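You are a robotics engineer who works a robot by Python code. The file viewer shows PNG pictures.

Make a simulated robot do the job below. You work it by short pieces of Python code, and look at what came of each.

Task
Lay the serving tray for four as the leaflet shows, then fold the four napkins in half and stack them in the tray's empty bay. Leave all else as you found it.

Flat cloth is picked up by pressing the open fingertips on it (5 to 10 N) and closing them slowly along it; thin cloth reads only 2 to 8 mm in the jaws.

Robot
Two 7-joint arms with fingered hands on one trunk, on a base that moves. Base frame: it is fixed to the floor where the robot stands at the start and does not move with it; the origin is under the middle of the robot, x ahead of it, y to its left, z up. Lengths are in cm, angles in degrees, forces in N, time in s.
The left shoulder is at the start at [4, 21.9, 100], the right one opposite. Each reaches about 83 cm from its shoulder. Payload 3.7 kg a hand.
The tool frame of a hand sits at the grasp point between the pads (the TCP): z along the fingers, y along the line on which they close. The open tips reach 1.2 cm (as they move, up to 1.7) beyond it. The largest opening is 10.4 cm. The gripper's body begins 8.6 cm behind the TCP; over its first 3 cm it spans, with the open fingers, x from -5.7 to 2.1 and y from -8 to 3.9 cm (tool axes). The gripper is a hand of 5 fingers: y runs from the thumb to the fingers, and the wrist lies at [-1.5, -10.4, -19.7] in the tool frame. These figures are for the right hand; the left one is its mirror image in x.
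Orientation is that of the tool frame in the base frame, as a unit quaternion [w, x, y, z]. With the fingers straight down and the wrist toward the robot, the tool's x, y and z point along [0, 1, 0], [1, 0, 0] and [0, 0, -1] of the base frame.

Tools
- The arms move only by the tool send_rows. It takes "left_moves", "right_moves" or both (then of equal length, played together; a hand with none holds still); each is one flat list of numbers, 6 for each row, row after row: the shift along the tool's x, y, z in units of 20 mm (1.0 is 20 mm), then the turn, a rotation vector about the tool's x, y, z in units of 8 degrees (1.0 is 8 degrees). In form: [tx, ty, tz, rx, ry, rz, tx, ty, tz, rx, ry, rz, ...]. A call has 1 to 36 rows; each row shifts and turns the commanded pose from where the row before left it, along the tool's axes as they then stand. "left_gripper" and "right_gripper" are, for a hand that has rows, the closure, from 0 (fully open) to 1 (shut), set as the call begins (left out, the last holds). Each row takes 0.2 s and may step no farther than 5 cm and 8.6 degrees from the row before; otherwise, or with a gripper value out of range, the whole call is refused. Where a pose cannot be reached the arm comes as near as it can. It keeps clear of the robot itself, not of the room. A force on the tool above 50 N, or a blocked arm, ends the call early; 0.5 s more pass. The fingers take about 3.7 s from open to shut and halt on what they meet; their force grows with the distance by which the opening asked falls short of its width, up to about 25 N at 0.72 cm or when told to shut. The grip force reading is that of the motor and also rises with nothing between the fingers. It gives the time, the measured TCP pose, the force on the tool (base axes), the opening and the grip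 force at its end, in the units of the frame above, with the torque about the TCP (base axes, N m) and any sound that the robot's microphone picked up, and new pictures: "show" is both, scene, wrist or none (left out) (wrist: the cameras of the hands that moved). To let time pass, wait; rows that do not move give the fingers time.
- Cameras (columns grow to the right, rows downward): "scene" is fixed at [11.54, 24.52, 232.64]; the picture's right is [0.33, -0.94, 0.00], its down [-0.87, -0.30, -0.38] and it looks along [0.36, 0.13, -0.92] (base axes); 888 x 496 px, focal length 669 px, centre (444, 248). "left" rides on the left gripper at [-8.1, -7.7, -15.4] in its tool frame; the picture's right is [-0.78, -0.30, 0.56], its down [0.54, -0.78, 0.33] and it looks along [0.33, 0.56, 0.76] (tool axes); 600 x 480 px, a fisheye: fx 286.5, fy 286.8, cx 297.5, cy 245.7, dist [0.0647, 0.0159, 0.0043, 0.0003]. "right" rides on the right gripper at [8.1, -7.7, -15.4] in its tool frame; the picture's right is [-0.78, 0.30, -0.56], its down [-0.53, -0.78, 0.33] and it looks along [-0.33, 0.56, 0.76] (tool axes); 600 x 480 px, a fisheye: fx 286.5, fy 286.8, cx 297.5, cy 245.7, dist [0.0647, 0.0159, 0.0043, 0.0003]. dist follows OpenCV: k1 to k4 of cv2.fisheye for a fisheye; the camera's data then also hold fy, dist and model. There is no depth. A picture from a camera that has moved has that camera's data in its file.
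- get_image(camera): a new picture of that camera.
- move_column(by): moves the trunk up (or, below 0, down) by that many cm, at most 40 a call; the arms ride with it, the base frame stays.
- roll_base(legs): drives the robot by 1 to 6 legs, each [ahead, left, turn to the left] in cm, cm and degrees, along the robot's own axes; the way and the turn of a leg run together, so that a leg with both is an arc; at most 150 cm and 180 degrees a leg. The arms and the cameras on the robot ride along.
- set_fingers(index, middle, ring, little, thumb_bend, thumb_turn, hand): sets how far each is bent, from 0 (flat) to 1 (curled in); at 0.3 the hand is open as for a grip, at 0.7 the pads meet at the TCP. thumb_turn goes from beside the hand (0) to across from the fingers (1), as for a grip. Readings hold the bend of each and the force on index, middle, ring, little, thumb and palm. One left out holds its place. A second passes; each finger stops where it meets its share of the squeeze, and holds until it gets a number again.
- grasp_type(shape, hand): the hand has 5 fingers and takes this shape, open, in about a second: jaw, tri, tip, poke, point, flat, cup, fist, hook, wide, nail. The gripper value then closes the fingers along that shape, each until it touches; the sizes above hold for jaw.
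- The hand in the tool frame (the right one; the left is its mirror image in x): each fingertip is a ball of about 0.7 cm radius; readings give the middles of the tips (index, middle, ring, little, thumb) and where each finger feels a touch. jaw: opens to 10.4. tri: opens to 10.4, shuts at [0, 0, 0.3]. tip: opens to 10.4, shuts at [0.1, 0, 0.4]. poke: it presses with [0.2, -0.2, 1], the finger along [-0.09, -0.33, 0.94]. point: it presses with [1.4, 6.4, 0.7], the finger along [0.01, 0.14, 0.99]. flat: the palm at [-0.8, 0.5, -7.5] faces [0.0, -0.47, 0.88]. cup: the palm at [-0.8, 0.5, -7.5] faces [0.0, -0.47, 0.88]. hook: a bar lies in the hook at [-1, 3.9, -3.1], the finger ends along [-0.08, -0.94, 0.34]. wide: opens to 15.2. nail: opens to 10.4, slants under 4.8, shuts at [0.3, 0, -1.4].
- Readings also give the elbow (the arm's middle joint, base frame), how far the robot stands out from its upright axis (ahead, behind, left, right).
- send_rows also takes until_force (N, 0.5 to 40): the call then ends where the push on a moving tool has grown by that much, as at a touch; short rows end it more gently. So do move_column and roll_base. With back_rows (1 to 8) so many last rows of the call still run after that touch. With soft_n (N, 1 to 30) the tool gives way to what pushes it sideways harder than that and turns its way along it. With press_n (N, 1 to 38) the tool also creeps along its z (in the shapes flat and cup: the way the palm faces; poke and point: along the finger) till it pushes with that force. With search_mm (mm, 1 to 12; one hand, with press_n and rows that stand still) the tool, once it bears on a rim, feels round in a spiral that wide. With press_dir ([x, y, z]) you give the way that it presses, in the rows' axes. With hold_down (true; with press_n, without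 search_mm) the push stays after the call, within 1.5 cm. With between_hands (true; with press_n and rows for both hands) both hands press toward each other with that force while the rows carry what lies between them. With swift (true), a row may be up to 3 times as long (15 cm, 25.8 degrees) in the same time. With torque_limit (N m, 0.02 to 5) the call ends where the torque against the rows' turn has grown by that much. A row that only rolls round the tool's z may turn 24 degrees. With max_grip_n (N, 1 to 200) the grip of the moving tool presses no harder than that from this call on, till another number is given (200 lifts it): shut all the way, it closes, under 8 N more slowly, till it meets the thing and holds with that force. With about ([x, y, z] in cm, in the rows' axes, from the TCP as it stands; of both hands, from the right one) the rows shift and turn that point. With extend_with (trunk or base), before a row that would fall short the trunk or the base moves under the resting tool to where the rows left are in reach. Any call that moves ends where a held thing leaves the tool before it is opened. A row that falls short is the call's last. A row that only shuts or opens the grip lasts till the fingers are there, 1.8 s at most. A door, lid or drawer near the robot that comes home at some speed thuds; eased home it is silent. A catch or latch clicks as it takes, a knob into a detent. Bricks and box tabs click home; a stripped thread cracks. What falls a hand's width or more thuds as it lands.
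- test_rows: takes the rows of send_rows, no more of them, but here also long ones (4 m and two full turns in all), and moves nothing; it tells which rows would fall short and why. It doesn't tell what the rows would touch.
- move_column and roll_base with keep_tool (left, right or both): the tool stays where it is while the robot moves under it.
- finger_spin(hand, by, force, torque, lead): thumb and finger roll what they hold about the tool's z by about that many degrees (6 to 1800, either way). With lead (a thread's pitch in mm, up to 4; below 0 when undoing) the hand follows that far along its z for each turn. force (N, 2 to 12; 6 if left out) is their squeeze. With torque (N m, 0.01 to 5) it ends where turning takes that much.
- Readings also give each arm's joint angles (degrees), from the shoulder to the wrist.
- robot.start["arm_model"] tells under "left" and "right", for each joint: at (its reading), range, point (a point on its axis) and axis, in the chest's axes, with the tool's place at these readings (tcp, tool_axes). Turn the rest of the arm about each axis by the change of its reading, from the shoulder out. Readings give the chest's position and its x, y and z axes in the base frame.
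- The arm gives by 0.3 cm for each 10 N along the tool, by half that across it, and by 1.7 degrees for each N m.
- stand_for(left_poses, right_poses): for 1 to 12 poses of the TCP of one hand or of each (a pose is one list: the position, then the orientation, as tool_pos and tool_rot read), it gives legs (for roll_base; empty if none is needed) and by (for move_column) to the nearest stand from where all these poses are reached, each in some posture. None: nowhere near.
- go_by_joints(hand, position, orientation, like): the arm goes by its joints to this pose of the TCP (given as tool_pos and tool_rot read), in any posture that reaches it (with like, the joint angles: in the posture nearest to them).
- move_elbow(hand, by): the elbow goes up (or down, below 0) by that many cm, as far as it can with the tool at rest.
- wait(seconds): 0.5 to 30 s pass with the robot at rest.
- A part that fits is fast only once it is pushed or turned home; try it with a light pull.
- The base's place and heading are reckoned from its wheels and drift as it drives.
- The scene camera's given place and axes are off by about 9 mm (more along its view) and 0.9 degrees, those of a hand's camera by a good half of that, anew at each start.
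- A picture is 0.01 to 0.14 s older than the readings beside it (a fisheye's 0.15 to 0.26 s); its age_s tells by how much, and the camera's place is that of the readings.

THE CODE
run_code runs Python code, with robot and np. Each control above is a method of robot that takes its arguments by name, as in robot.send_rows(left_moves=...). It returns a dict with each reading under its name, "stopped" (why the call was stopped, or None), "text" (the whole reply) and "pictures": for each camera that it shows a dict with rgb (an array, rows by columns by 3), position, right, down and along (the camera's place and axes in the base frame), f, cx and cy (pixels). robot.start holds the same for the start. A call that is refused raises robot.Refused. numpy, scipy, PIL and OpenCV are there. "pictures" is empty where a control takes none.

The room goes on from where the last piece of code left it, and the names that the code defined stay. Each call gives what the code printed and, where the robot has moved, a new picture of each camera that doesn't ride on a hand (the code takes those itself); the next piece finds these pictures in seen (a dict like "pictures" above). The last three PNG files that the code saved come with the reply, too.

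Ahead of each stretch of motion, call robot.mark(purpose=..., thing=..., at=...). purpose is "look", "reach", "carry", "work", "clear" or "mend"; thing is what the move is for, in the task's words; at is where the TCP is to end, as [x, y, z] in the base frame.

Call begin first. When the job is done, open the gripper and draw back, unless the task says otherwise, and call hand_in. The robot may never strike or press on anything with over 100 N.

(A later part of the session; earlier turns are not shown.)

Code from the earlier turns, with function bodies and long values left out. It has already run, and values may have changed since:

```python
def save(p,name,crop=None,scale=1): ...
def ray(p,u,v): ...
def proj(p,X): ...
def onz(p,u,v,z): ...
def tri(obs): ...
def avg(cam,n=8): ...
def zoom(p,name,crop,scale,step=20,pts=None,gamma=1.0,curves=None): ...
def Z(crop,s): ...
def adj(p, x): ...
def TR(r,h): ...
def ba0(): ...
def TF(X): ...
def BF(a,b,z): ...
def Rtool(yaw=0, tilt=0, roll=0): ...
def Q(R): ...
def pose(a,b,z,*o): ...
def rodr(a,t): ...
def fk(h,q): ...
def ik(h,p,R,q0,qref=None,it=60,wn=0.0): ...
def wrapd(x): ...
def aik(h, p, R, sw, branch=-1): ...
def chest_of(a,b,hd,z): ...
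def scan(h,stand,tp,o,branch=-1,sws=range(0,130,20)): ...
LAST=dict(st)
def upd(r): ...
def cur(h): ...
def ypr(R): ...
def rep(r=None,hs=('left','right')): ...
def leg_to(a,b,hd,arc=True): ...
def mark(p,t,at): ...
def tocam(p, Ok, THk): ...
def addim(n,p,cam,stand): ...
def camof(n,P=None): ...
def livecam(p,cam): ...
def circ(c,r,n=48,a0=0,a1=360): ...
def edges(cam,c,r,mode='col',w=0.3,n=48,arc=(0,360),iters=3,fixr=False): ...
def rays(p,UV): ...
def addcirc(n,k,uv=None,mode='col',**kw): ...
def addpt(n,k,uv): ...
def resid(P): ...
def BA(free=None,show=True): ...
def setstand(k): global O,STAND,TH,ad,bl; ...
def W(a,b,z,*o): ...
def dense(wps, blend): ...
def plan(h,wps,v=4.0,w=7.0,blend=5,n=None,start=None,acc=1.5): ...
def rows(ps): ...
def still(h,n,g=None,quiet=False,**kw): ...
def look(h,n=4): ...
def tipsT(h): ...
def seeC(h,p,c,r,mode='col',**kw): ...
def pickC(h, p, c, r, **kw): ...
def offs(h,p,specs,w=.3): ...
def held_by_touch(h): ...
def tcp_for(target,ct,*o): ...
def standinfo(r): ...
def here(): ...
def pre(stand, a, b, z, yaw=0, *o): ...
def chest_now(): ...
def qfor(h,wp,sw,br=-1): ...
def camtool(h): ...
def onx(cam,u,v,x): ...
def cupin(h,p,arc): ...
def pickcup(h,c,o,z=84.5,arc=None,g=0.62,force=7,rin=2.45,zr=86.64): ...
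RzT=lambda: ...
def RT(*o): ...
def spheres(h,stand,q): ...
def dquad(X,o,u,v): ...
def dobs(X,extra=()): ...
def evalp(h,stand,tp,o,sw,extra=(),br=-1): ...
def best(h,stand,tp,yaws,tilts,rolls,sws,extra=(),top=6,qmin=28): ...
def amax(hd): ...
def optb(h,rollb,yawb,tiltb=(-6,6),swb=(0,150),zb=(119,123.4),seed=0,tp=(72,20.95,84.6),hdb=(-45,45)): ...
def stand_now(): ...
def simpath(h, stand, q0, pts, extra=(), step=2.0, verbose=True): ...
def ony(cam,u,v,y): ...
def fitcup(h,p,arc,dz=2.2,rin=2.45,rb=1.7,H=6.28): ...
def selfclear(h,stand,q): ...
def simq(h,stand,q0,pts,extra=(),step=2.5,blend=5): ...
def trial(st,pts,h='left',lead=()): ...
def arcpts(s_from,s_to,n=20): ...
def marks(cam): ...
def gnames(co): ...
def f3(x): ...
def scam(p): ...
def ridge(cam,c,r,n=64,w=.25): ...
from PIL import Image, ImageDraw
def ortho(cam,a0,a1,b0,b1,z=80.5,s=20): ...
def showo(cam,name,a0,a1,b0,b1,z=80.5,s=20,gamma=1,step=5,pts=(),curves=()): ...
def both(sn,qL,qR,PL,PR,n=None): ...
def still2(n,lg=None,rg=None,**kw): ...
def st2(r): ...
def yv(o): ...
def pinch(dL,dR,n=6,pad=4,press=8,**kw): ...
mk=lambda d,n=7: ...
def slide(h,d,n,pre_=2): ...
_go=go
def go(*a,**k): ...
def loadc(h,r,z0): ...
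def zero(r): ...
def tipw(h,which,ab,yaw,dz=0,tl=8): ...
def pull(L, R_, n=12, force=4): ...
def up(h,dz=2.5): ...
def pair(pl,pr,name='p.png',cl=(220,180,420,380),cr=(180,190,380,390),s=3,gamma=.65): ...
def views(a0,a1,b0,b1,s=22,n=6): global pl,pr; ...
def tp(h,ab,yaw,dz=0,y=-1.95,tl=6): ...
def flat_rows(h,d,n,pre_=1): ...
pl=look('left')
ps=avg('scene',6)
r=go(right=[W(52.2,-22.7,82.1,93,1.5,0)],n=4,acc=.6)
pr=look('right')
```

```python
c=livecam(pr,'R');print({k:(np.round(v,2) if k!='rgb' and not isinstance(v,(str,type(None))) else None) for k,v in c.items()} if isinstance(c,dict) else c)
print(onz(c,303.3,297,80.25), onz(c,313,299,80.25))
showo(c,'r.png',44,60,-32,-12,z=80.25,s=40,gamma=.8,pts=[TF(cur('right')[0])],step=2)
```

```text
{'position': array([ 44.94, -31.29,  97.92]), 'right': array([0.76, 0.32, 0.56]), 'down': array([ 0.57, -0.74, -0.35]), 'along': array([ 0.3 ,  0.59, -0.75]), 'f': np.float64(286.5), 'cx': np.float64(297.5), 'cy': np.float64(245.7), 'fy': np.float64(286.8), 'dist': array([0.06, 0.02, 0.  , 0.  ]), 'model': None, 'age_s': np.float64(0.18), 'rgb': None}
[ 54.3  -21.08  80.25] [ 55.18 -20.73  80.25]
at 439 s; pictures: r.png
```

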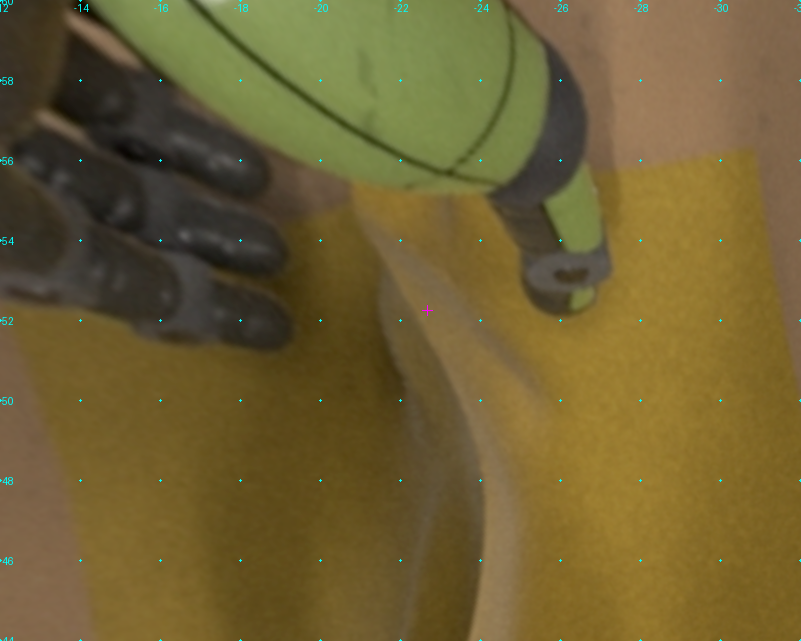

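```python
r=upd(robot.send_rows(right_moves=[0.]*12,right_gripper=1,max_grip_n=6.5));rep(r);st2(r)
r=upd(robot.wait(seconds=.5));rep(r,['right'])
pl=look('left');pr=look('right');pair(pl,pr,name='p.png',cl=(250,200,410,360),cr=(200,200,360,360),s=4)
showo(livecam(pr,'R'),'r.png',26,62,-42,-6,z=80.25,s=22,gamma=.8,pts=[TF(cur('right')[0])])
```

```text
t 442.4 stopped None base [33.86, 16.98, 7.2] chest [ -5.93 -11.98 120.49] []
  left [ 35.35 -23.8   86.38] [-83.22   3.7    0.  ] F [0.3, -0.1, -0.4] open 1.15 gf 6.6 ff [0.0, 0.0, 0.0, 0.1, 0.0, 0.1] q [57.9, 13.5, -76.7, 90.5, 67.4, -54.5, -13.4] elb [ 24.6   15.46 104.31]
  right [ 52.26 -22.7   82.07] [93.08  1.16  0.12] F [0.4, 0.3, 0.0] open 0.0 gf 6.7 ff [0.0, 0.1, 0.0, 0.1, 0.1, 0.0] q [58.7, 9.7, -38.0, 34.6, 74.7, -81.5, -85.8] elb [ 25.33 -38.11 105.52]
left None [0.02, 0.06, -0.03] [[-0.62, 0.89, 0.18], [1.14, 1.23, 0.32], [2.86, 0.75, 0.0], [4.28, 0.84, -1.19], [-0.05, -0.62, 0.07]] [0.31, -0.05, -0.41]
right None [-0.05, 0.06, 0.06] [[0.63, 0.61, 0.46], [-1.15, 0.06, 0.55], [-2.8, 0.0, 0.05], [-4.3, 0.07, -1.16], [0.11, -0.71, 0.55]] [0.39, 0.37, -0.14]
t 442.9 stopped None base [33.86, 16.98, 7.2] chest [ -5.93 -11.97 120.49] []
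  right [ 52.25 -22.71  82.07] [93.08  1.16  0.12] F [0.5, 0.2, 0.0] open 0.0 gf 6.1 ff [0.0, 0.1, 0.1, 0.1, 0.1, 0.0] q [58.7, 9.7, -38.0, 34.6, 74.7, -81.5, -85.8] elb [ 25.33 -38.11 105.52]
at 443 s; pictures: scene, p.png, r.png
```

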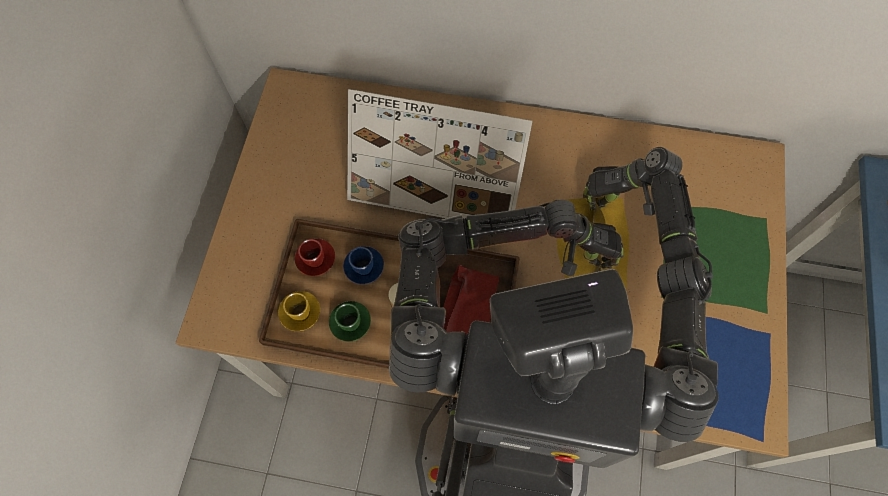

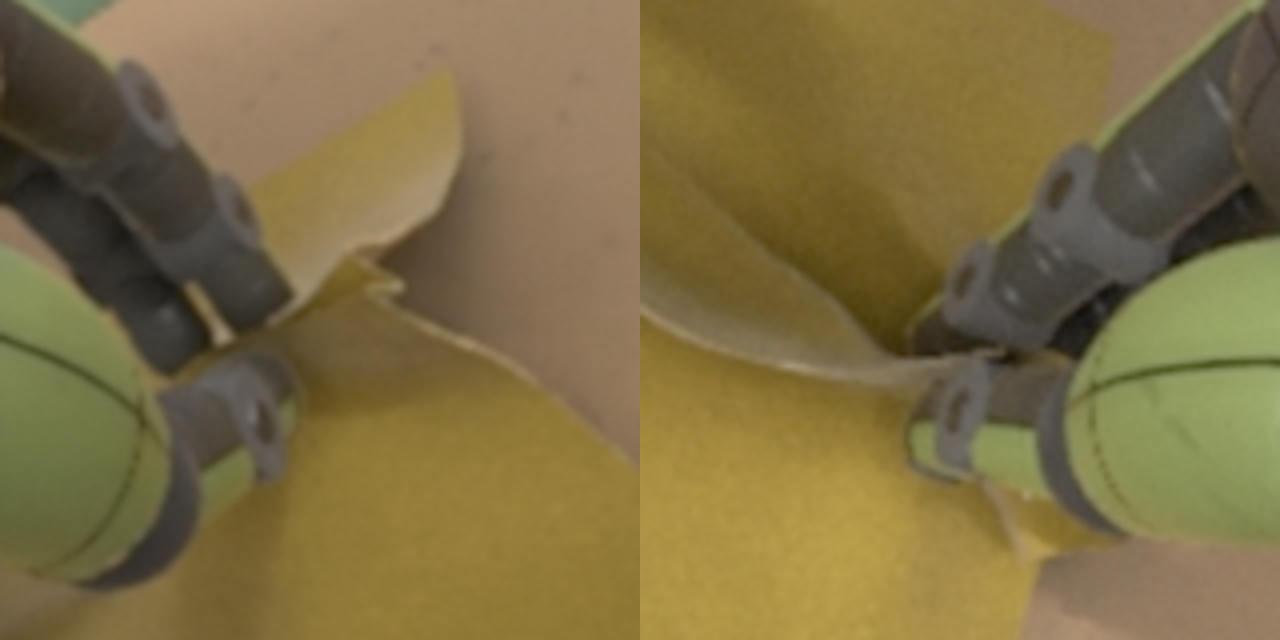

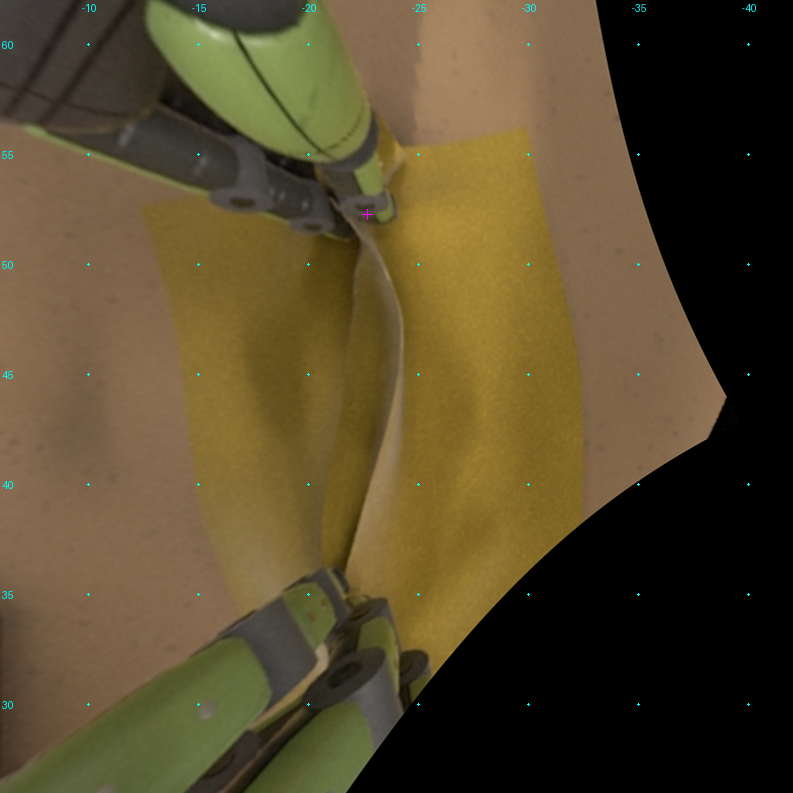

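```python
mark('carry','yellow napkin',(35.1,-23.5,95))
r=_go(left=[W(35.3,-23.7,88.5,-85,2,0),W(35.1,-23.2,95,-88,0,0)],right=[W(52.3,-22.9,87.3,92,1,0),W(52.5,-23.3,93.8,91,0,0)],v=1.3,acc=.4,blend=2);st2(r)
pl=look('left');pr=look('right');pair(pl,pr,name='p.png',cl=(200,200,420,420),cr=(140,200,360,420),s=3)
Image.fromarray(np.hstack([(255*(np.asarray(p['rgb'])/255.)**.8).astype(np.uint8) for p in (pl,pr)])).save('h.png')
```

```text
t 445.7 stopped None base [33.86, 16.98, 7.2] chest [ -5.92 -11.99 120.49] []
  left [ 35.13 -23.23  94.96] [-87.84   0.22  -0.13] F [0.1, 0.2, -0.1] open 1.15 gf 6.6 ff [0.1, 0.0, 0.1, 0.0, 0.0, 0.1] q [67.4, 12.3, -72.5, 93.8, 76.1, -66.5, -12.9] elb [ 27.04  14.82 109.01]
  right [ 52.43 -23.32  93.89] [90.66  0.33 -0.25] F [0.4, 0.4, -0.5] open 0.0 gf 6.4 ff [0.1, 0.0, 0.1, 0.0, 0.0, 0.0] q [62.7, 15.2, -35.6, 53.3, 74.8, -91.7, -68.1] elb [ 25.74 -41.17 107.81]
left None [-0.01, 0.02, -0.01] [[-0.62, 0.89, 0.18], [1.14, 1.23, 0.32], [2.86, 0.75, 0.0], [4.28, 0.84, -1.19], [-0.05, -0.62, 0.07]] None
right None [-0.01, 0.08, 0.06] [[0.63, 0.61, 0.46], [-1.15, 0.06, 0.55], [-2.8, 0.0, 0.05], [-4.3, 0.07, -1.16], [0.11, -0.71, 0.55]] None
at 446 s; pictures: scene, p.png, h.png
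```

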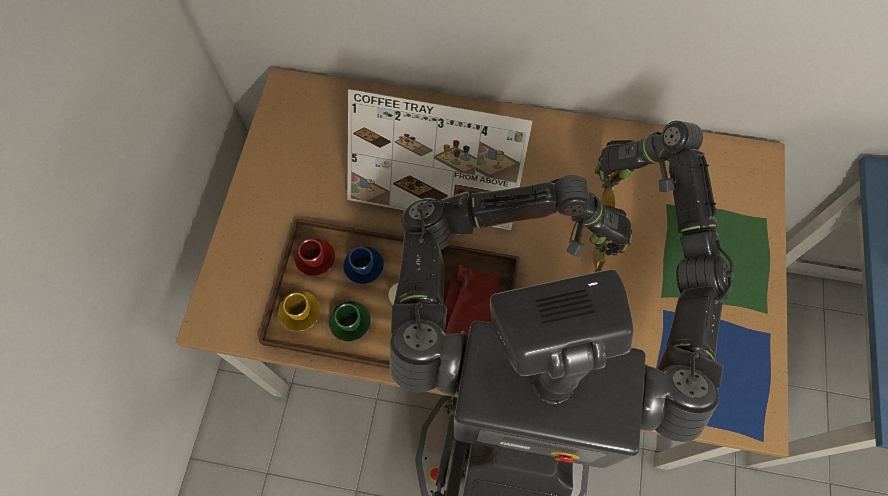

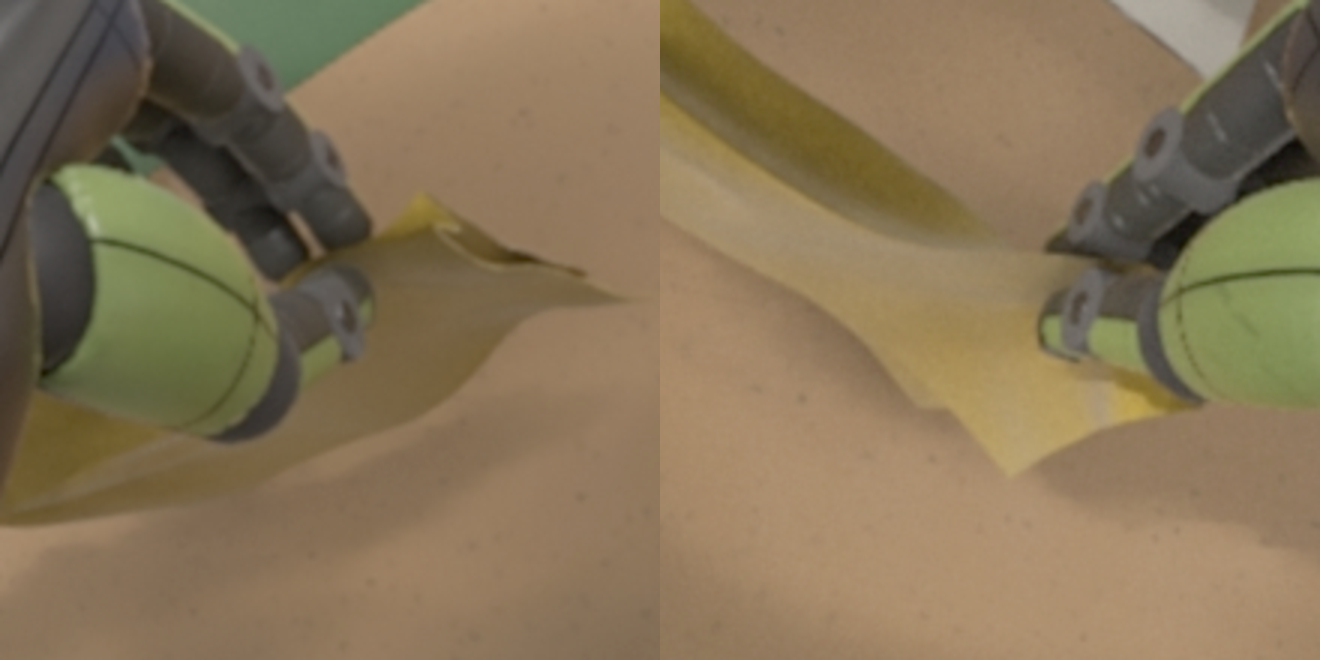

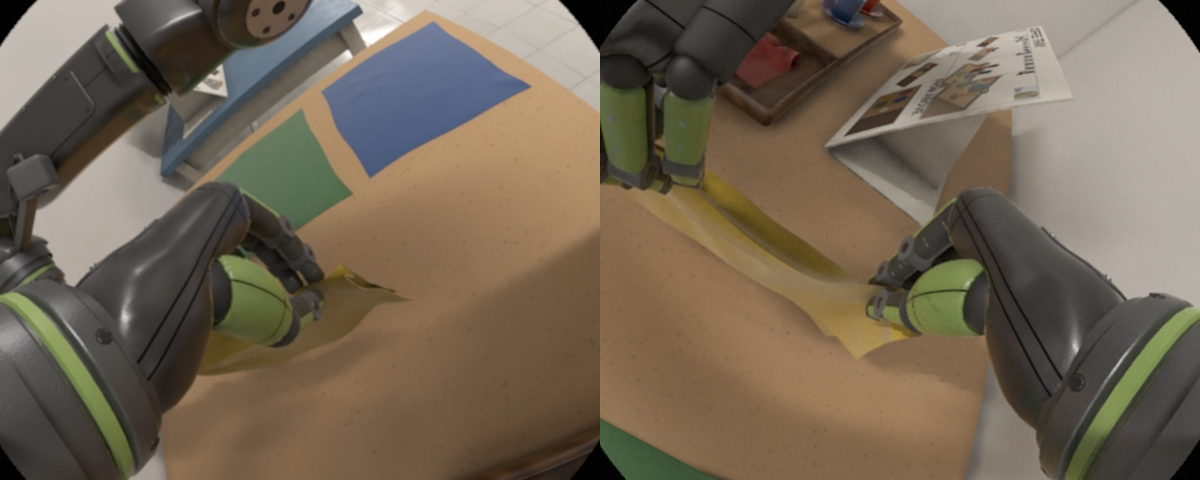

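```python
S=(-21.5,0,0)
a=pre(S,9.9,-17,93,-90,0,0);b=pre(S,27.7,-17.7,92,90,0,0);print(np.round(a,1),np.round(b,1))
sn=stand_now();qL=np.array(LAST['left_joint angles']);qR=np.array(LAST['right_joint angles'])
q1,q2=both(sn,qL,qR,[(35.1,-23.2,95,-88,0,0),a],[(52.4,-23.3,93.9,91,0,0),b])
s2=(S[0]+.35,S[1]+.15,0,sn[3])
SL=[(9.9,-17,93,-90,0,0),(9.9,-12,88.9,-90,2,0),(9.9,-3,88.6,-90,5,0),(9.9,2.8,87.3,-90,10,0),(9.9,6.3,85.5,-90,14,0),(9.9,8.6,83.6,-90,16,0)]
SR=[(27.7,-17.7,92,90,0,0),(27.7,-12.7,88.3,90,-2,0),(27.7,-3.7,88.2,90,-6,0),(27.7,2,87,90,-13,0),(27.7,5.2,85.3,90,-19,0),(27.7,7.2,83.4,90,-22,0)]
both(s2,q1,q2,SL,SR);
```

```text
[ 25.1 -28.7  93.  -90.2   0.    0. ] [ 42.9 -29.5  92.   89.8   0.    0. ]
   L q[64, 5, -79, 104, 63, -66, 4] marg 28 err 0.0 self 7.8 dq 4 
   R q[44, 32, -30, 86, 80, -94, -58] marg 21 err 0.0 self 19.7 dq 8 arms 7.3
   L q[43, 58, -77, 117, 98, -36, -56] marg 22 err 0.0 self 7.8 dq 11 
   R q[55, -7, -57, 57, 50, -85, -40] marg 16 err 0.0 self 13.1 dq 7 arms 7.1
at 446 s; pictures: none, as the robot has not moved
```

```python
mark('carry','yellow napkin',(9.9,-17,93))
r=go(left=[W(*a)],right=[W(*b)],v=2.2,acc=.5)
r=upd(robot.roll_base(legs=[leg_to(*S)]));rep(r)
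if r['stopped']: raise RuntimeError(r['stopped'])
pl=look('left');pr=look('right')
Image.fromarray(np.hstack([(255*(np.asarray(p['rgb'])/255.)**.8).astype(np.uint8) for p in (pl,pr)])).save('h.png')
showo(livecam(pr,'R'),'r.png',0,38,-12,18,z=81.2,s=22,gamma=.7)
showo(livecam(pl,'L'),'l.png',-4,34,-22,8,z=81.2,s=22,gamma=.7)
```

```text
t 449.6 stopped None base [33.86, 16.98, 7.2] chest [ -5.96 -12.08 120.39] []
  left [ 25.07 -28.75  92.97] [-90.25  -0.13  -0.22] F [0.3, 0.1, 0.0] open 1.15 gf 6.7 ff [0.1, 0.0, 0.0, 0.1, 0.0, 0.0] q [64.4, 4.8, -79.7, 103.7, 64.1, -66.1, 4.0] elb [ 26.58  10.54 107.09]
  right [ 42.88 -29.47  91.91] [90.09 -0.21  0.36] F [0.1, 0.8, -0.4] open 0.0 gf 6.7 ff [0.1, 0.0, 0.0, 0.0, 0.0, 0.0] q [45.7, 32.2, -31.5, 84.8, 80.9, -93.5, -58.0] elb [ 18.38 -49.91 102.59]
t 451.8 stopped None base [16.85, 26.37, 7.3] chest [-21.19  -0.45 120.41] []
  left [  9.94 -17.04  92.98] [-90.14  -0.12  -0.11] F [0.3, 0.0, -0.1] open 1.15 gf 5.9 ff [0.0, 0.0, 0.0, 0.1, 0.1, 0.0] q [64.4, 4.8, -79.7, 103.6, 64.1, -66.1, 4.0] elb [ 11.45  22.16 107.1 ]
  right [ 27.72 -17.8   91.91] [90.21 -0.12 -0.11] F [0.0, 0.6, -0.1] open 0.0 gf 6.5 ff [0.1, 0.0, 0.1, 0.1, 0.0, 0.0] q [45.4, 32.3, -31.3, 85.2, 80.8, -93.2, -58.2] elb [  3.12 -38.35 102.5 ]
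at 453 s; pictures: scene, h.png, r.png, l.png
```

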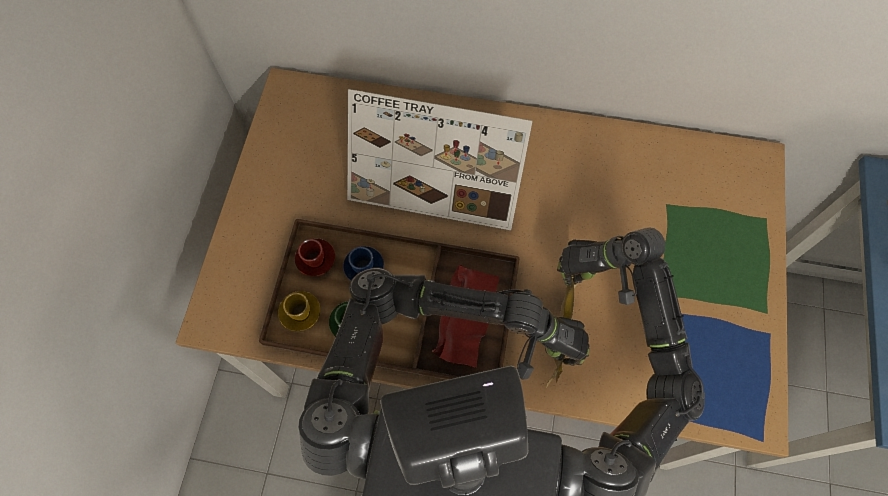

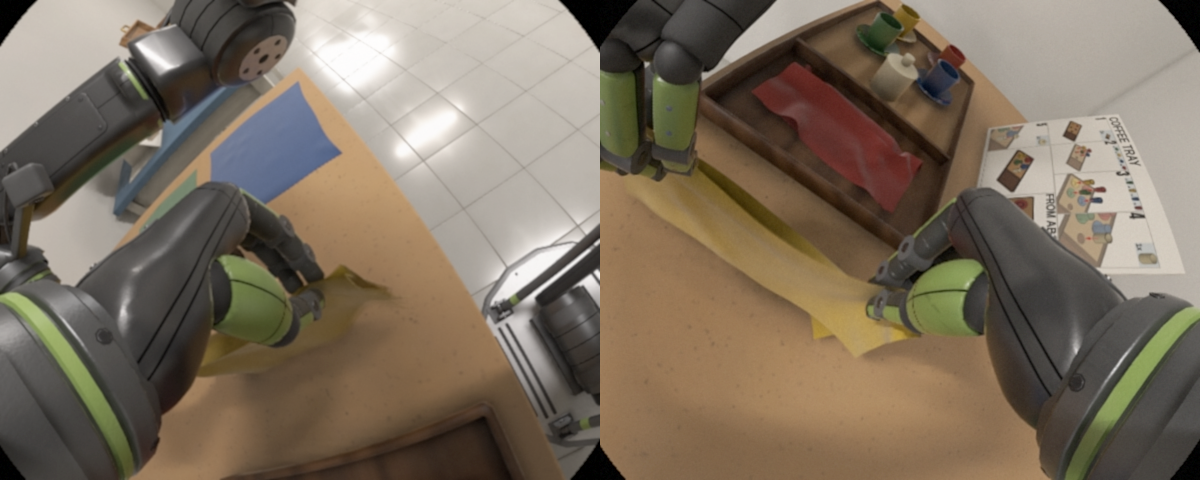

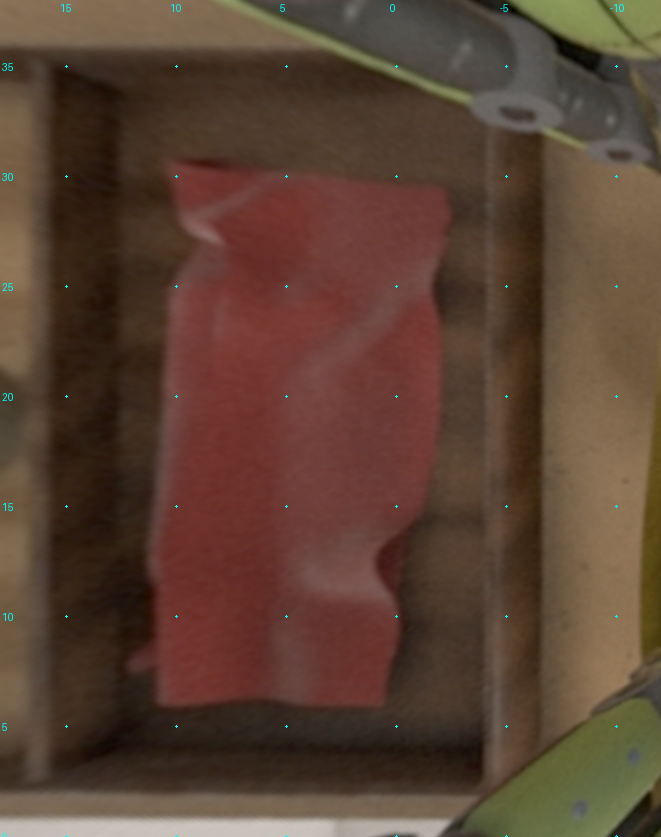

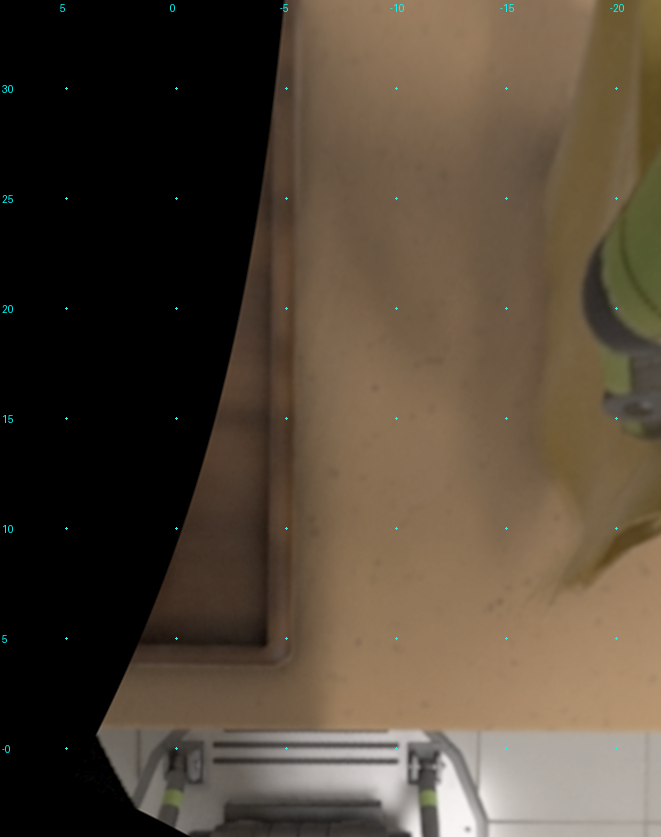

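```python
mark('carry','yellow napkin',(9.9,7.3,84.8))
SL=[(9.9,-12.5,88.9,-90,2,0),(9.9,-3,88.6,-90,5,0),(9.9,2.8,87.3,-90,10,0),(9.9,7.3,84.8,-90,14,0)]
SR=[(27.7,-13.2,88.2,90,-2,0),(27.7,-3.7,88.0,90,-6,0),(27.7,2,86.9,90,-13,0),(27.7,6.0,84.6,90,-20,0)]
r=go(left=[W(*p) for p in SL],right=[W(*p) for p in SR],v=1.6,acc=.5,blend=3)
def bay(z=81.6):
    global pl,pr,ps
    pl=look('left');pr=look('right');ps=avg('scene',4)
    Image.fromarray(np.hstack([(255*(np.asarray(p['rgb'])/255.)**.7).astype(np.uint8) for p in (pl,pr)])).save('h.png')
    showo(livecam(pr,'R'),'r.png',0,38,-10,18,z=z,s=22,gamma=.7)
    showo(scam(ps),'s.png',0,38,-10,18,z=z,s=22,gamma=.7)
bay()
```

```text
t 457.9 stopped None base [16.85, 26.37, 7.3] chest [-21.17  -0.19 120.41] []
  left [ 9.99  7.21 84.79] [-89.97  14.05   0.01] F [-0.1, -0.5, -0.4] open 1.15 gf 7.0 ff [0.0, 0.0, 0.0, 0.0, 0.0, 0.1] q [44.7, 56.1, -75.6, 119.3, 91.3, -38.9, -46.2] elb [ -3.42  46.79 107.1 ]
  right [27.75  5.96 84.55] [ 89.84 -20.08  -0.12] F [0.2, 0.6, -0.3] open 0.0 gf 6.1 ff [0.0, 0.1, 0.0, 0.0, 0.0, 0.0] q [58.2, -2.0, -61.2, 61.6, 58.0, -83.4, -37.6] elb [  9.89 -19.48 104.6 ]
at 458 s; pictures: scene, h.png, r.png, s.png
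```

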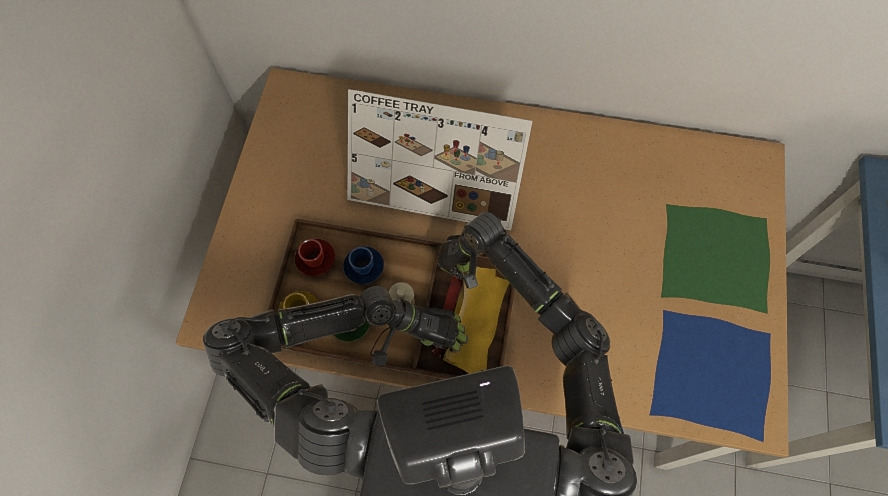

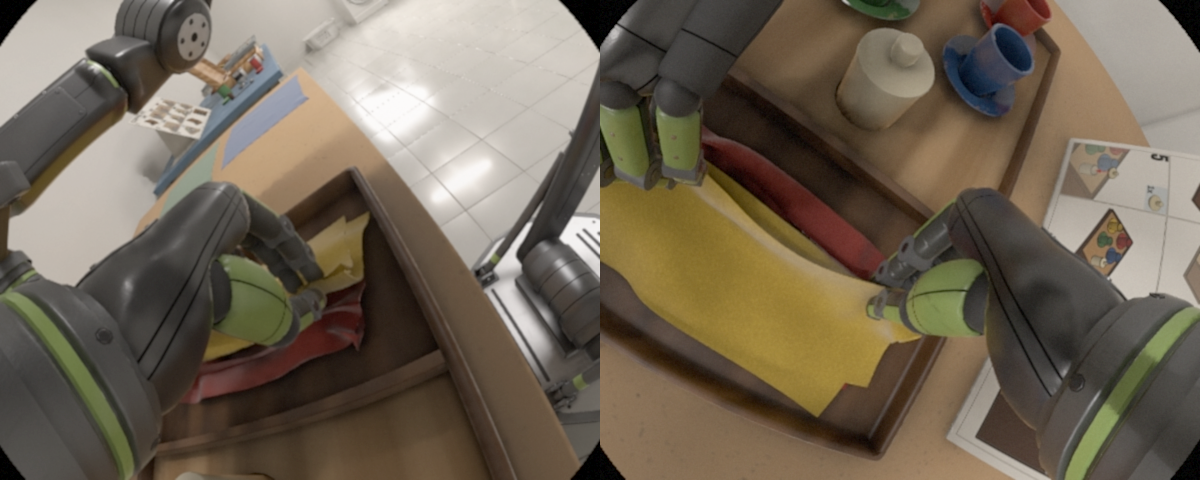

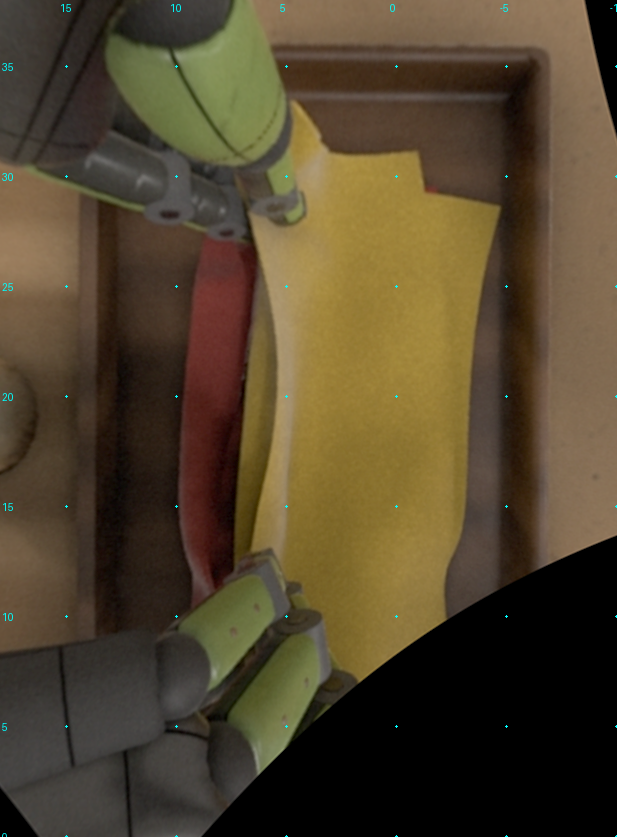

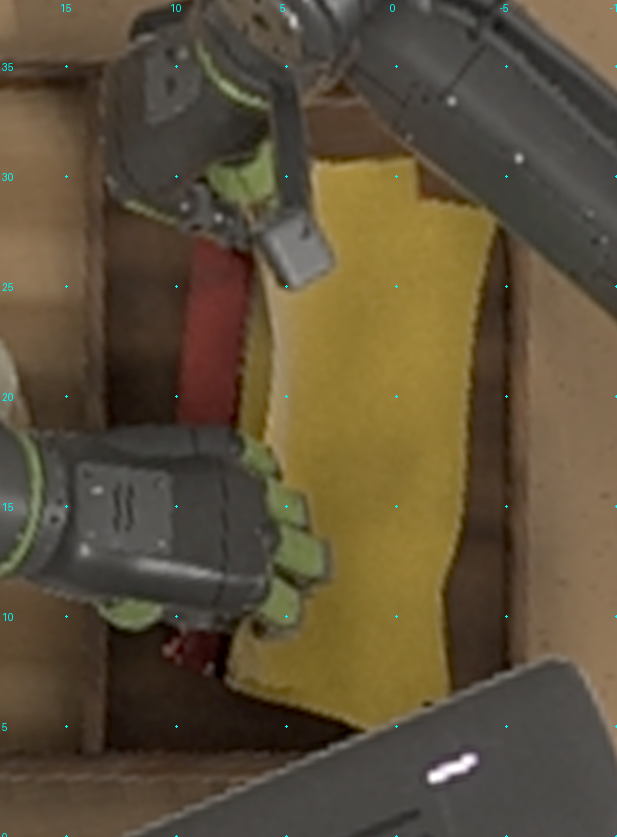

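```python
mark('carry','yellow napkin',(10.4,9.2,83.7))
r=go(left=[W(10.4,9.2,83.8,-90,15,0)],right=[W(28.1,8.3,83.4,90,-22,0)],n=4,acc=.4)
mark('clear','yellow napkin',(28.3,9,86.5))
r=_go(right=[W(28.1,8.35,83.4,90,-22,0)],rg=.72,n=1,pad=1,quiet=True,max_grip_n=6.5)
r=_go(right=[W(28.2,9.6,85,90,-18,0),W(28.6,7,87.5,90,-6,0)],v=1.5,acc=.5,blend=1.5)
bay()
```

```text
t 459.2 stopped None base [16.85, 26.37, 7.3] chest [-21.16  -0.12 120.48] []
  left [10.34  9.24 83.75] [-90.21  15.22   0.2 ] F [0.0, -0.6, -0.4] open 1.15 gf 6.2 ff [0.0, 0.1, 0.1, 0.1, 0.0, 0.0] q [43.2, 58.7, -75.6, 116.6, 99.0, -37.6, -56.3] elb [ -4.64  47.65 107.71]
  right [28.01  8.31 83.37] [ 90.05 -21.93   0.27] F [0.4, 0.4, -0.4] open 0.0 gf 6.3 ff [0.0, 0.0, 0.0, 0.0, 0.1, 0.0] q [62.9, -6.6, -69.9, 52.0, 64.1, -78.0, -37.3] elb [ 10.66 -16.74 106.9 ]
t 462.0 stopped None base [16.85, 26.37, 7.3] chest [-21.15  -0.16 120.47] []
  right [28.57  7.01 87.44] [90.11 -6.09  0.05] F [-0.1, 0.6, -0.3] open 2.97 gf 0.1 ff [0.0, 0.0, 0.0, 0.0, 0.0, 0.0] q [64.4, 6.8, -70.2, 66.7, 79.0, -68.9, -38.7] elb [ 11.4  -24.21 107.4 ]
at 462 s; pictures: scene, h.png, r.png, s.png
```

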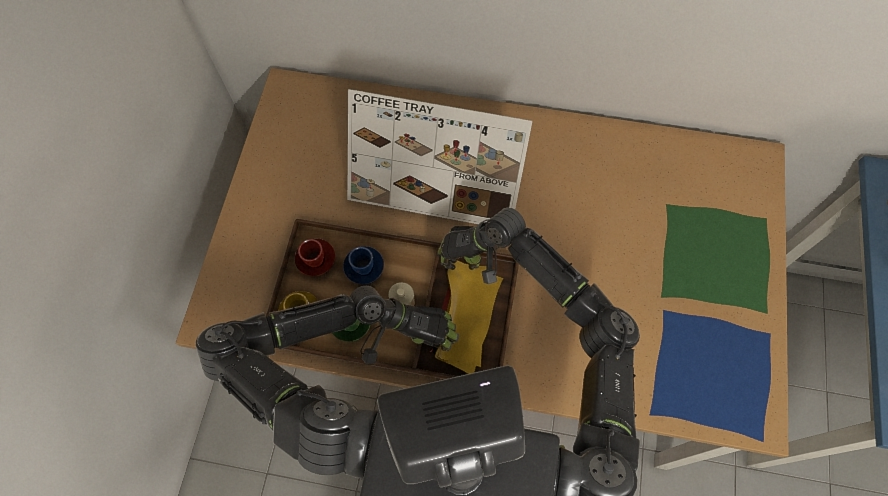

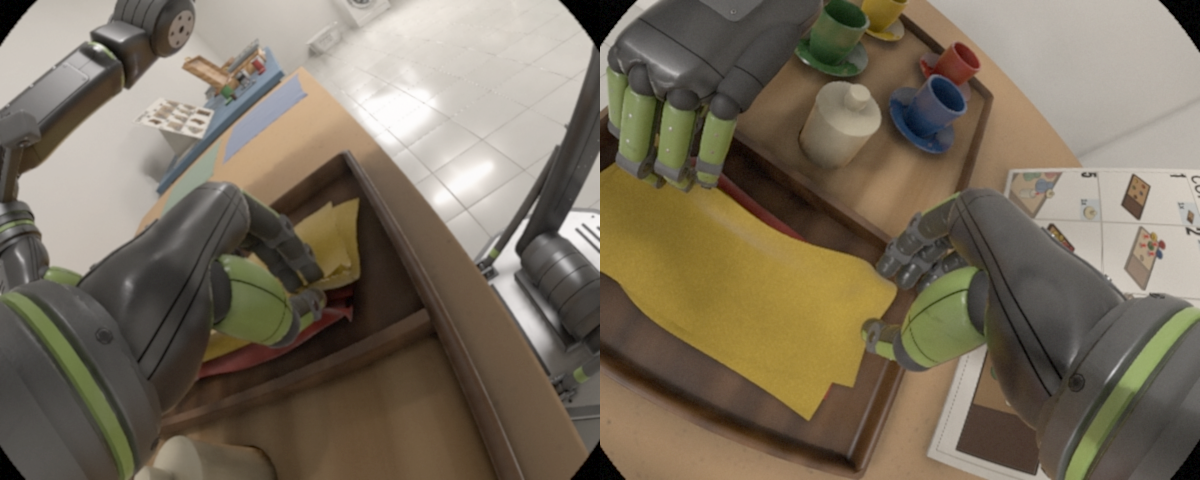

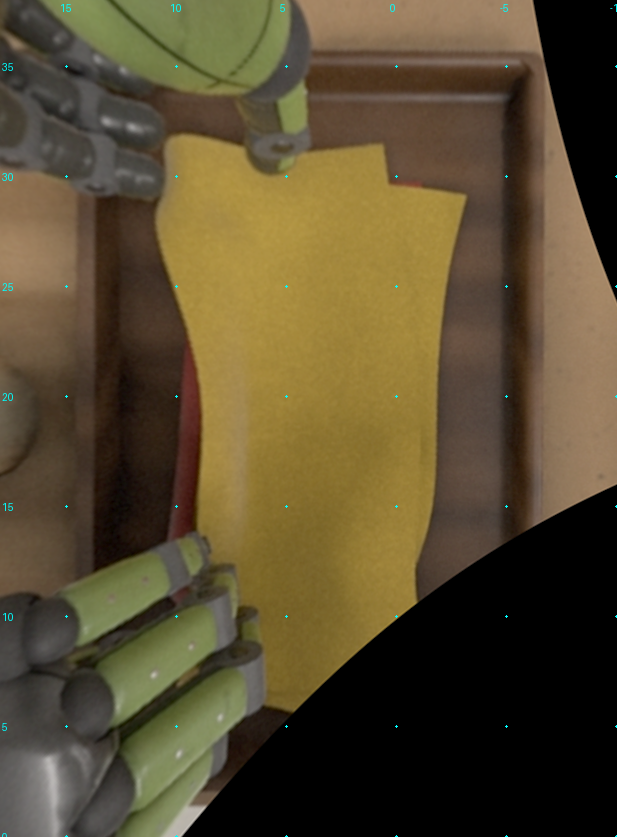

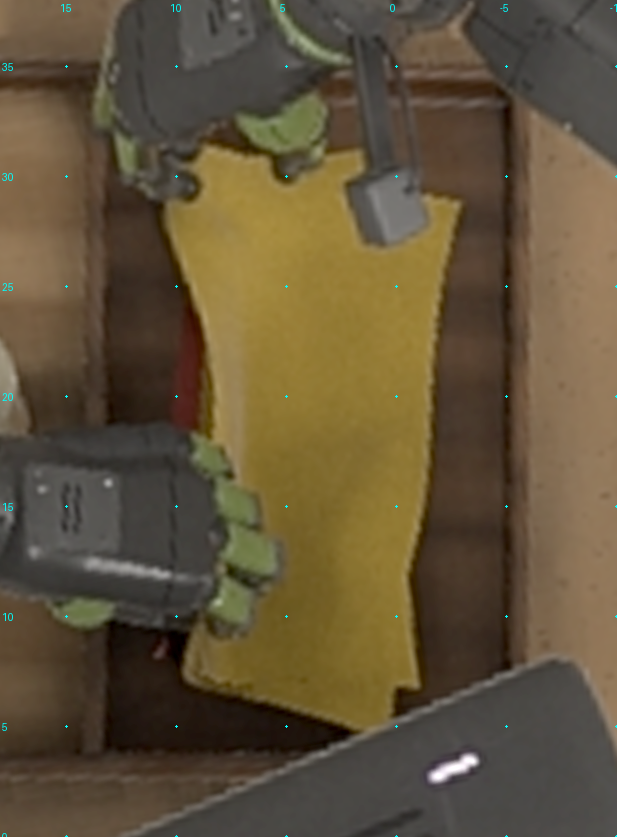

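```python
def tq(ab,z,yaw,tl,y=-2.3):
    o=(yaw,tl,0);p=tcp_for([ab[0],ab[1],z],np.array([0,y,.3]),*o);return (*p,*o)
PR=[tq((29.6,2.0),84.2,92,14),tq((29.6,2.0),82.0,92,14)];E=tq((27.5,-1.3),81.9,92,14);print(np.round(PR,1),np.round(E,1))
both(stand_now(),LAST['left_joint angles'],LAST['right_joint angles'],[(10.34,9.24,83.75,-90,15,0),(10.34,9.25,83.75,-90,15,0)],[(28.57,7,87.44,90,-6,0)]+PR+[E])
go(right=[W(*p) for p in PR+[E]],dry=True)
```

```text
[[29.5  4.2 85.  92.  14.   0. ]
 [29.5  4.2 82.8 92.  14.   0. ]] [27.4  0.9 82.7 92.  14.   0. ]
   L q[43, 59, -76, 117, 99, -38, -57] marg 27 err 0.0 self 10.6 dq 0 
   R q[48, 21, -59, 72, 94, -60, -64] marg 33 err 0.0 self 16.8 dq 8 arms 9.5
7 every row is in reach
at 462 s; pictures: scene
```

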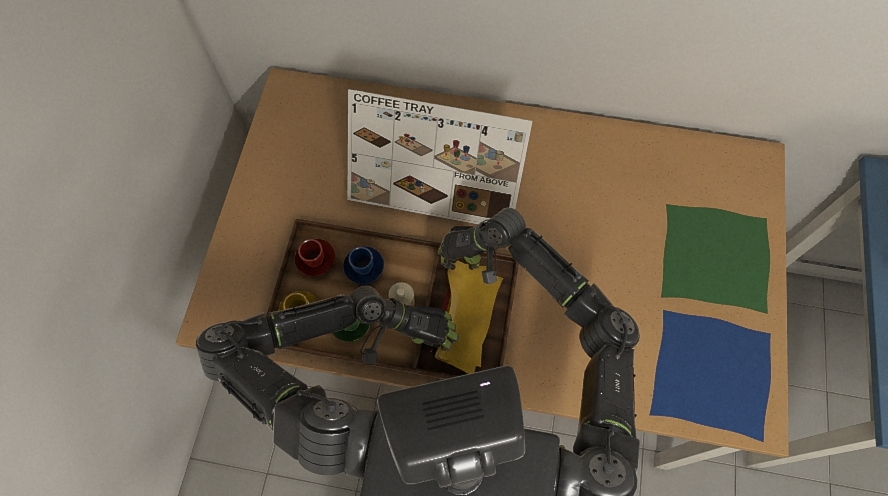

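```python
mark('work','yellow napkin',(27.4,0.9,82.5))
r=go(right=[W(*p) for p in PR],v=1.6,w=7,acc=.5,blend=1.5,quiet=True)
r=upd(robot.send_rows(right_moves=[0.]*12,press_n=3));rep(r,['right']);print(r['right_fingertips'])
r=upd(robot.send_rows(right_moves=flat_rows('right',(-1.3,-2.1),5,0),press_n=3));rep(r,['right'])
bay()
```

```text
t 464.5 stopped None base [16.85, 26.37, 7.3] chest [-21.17  -0.2  120.45] []
  right [29.58  4.21 82.62] [91.99 13.85  0.14] F [0.2, 0.5, 0.0] open 2.97 gf 0.0 ff [0.0, 0.0, 0.0, 0.0, 0.1, 0.0] q [51.3, 13.0, -58.4, 61.7, 93.1, -61.0, -66.5] elb [  7.64 -27.75 101.81]
[[0.59, 2.05, 0.4], [-1.13, 2.22, 0.45], [-2.82, 2.2, 0.0], [-4.28, 2.45, -1.16], [0.01, -2.3, 0.32]]
t 466.0 stopped None base [16.86, 26.37, 7.3] chest [-21.24  -0.23 120.45] []
  right [28.34  2.34 82.44] [92.02 13.94 -0.11] F [0.6, 2.3, 5.2] open 2.8 gf 0.1 ff [0.0, 0.1, 0.0, 0.0, 0.0, 0.0] q [49.2, 17.0, -57.9, 67.0, 92.9, -61.0, -65.6] elb [  6.54 -29.9  101.2 ]
at 466 s; pictures: scene, h.png, r.png, s.png
```

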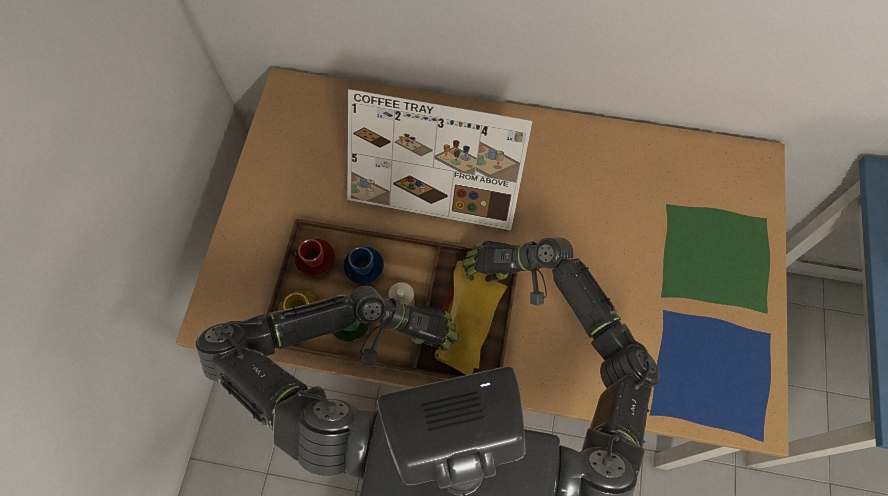

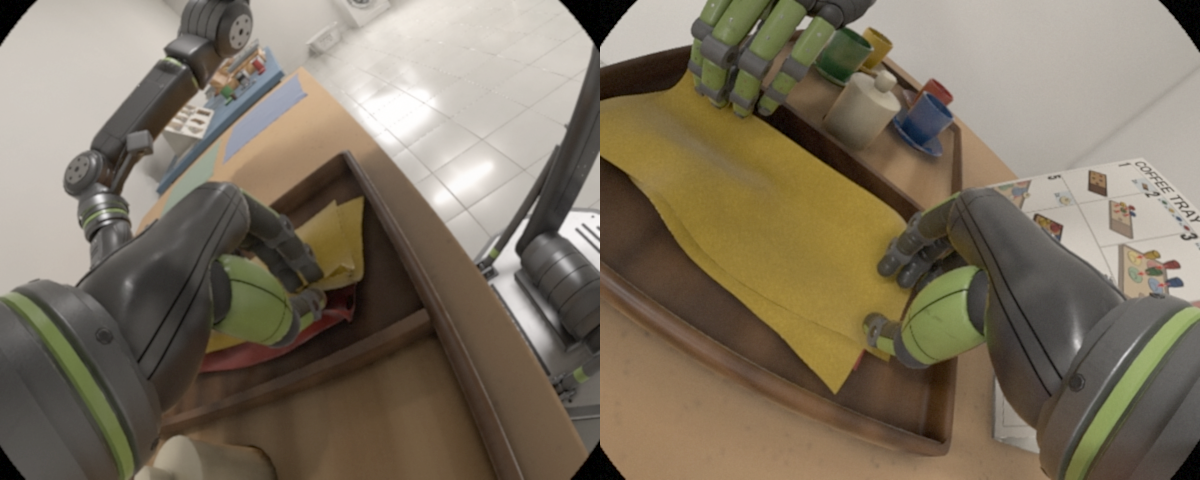

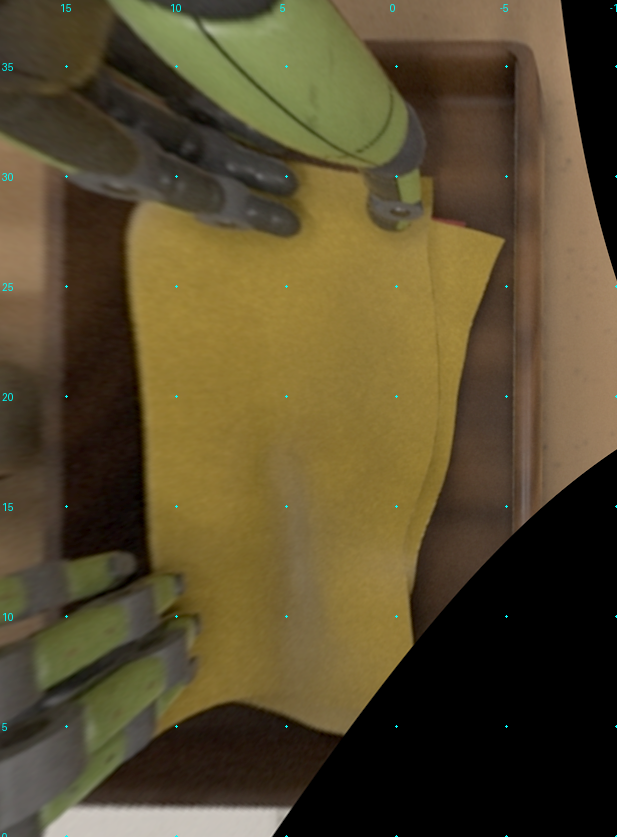

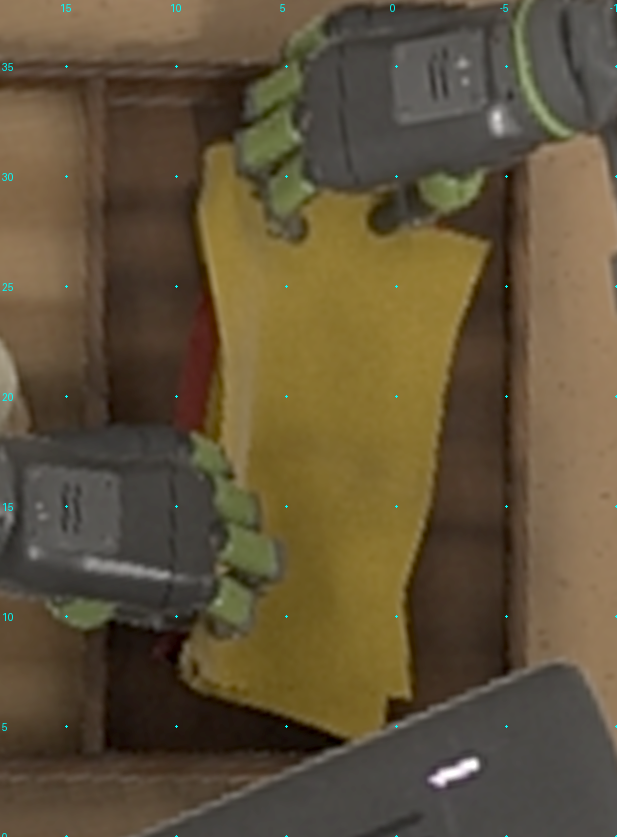

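```python
mark('mend','yellow napkin',(29.5,4.9,82.5))
r=upd(robot.send_rows(right_moves=flat_rows('right',(1.2,2.8),6,0),press_n=3));rep(r,['right'])
bay()
```

```text
t 467.7 stopped None base [16.86, 26.37, 7.3] chest [-21.2   -0.22 120.45] []
  right [29.43  4.94 82.53] [91.99 13.96  0.13] F [0.4, 0.6, 0.5] open 2.9 gf 0.0 ff [0.0, 0.0, 0.1, 0.0, 0.1, 0.1] q [51.1, 11.9, -58.2, 61.2, 92.1, -60.8, -66.1] elb [  7.59 -27.21 101.62]
at 468 s; pictures: scene, h.png, r.png, s.png
```

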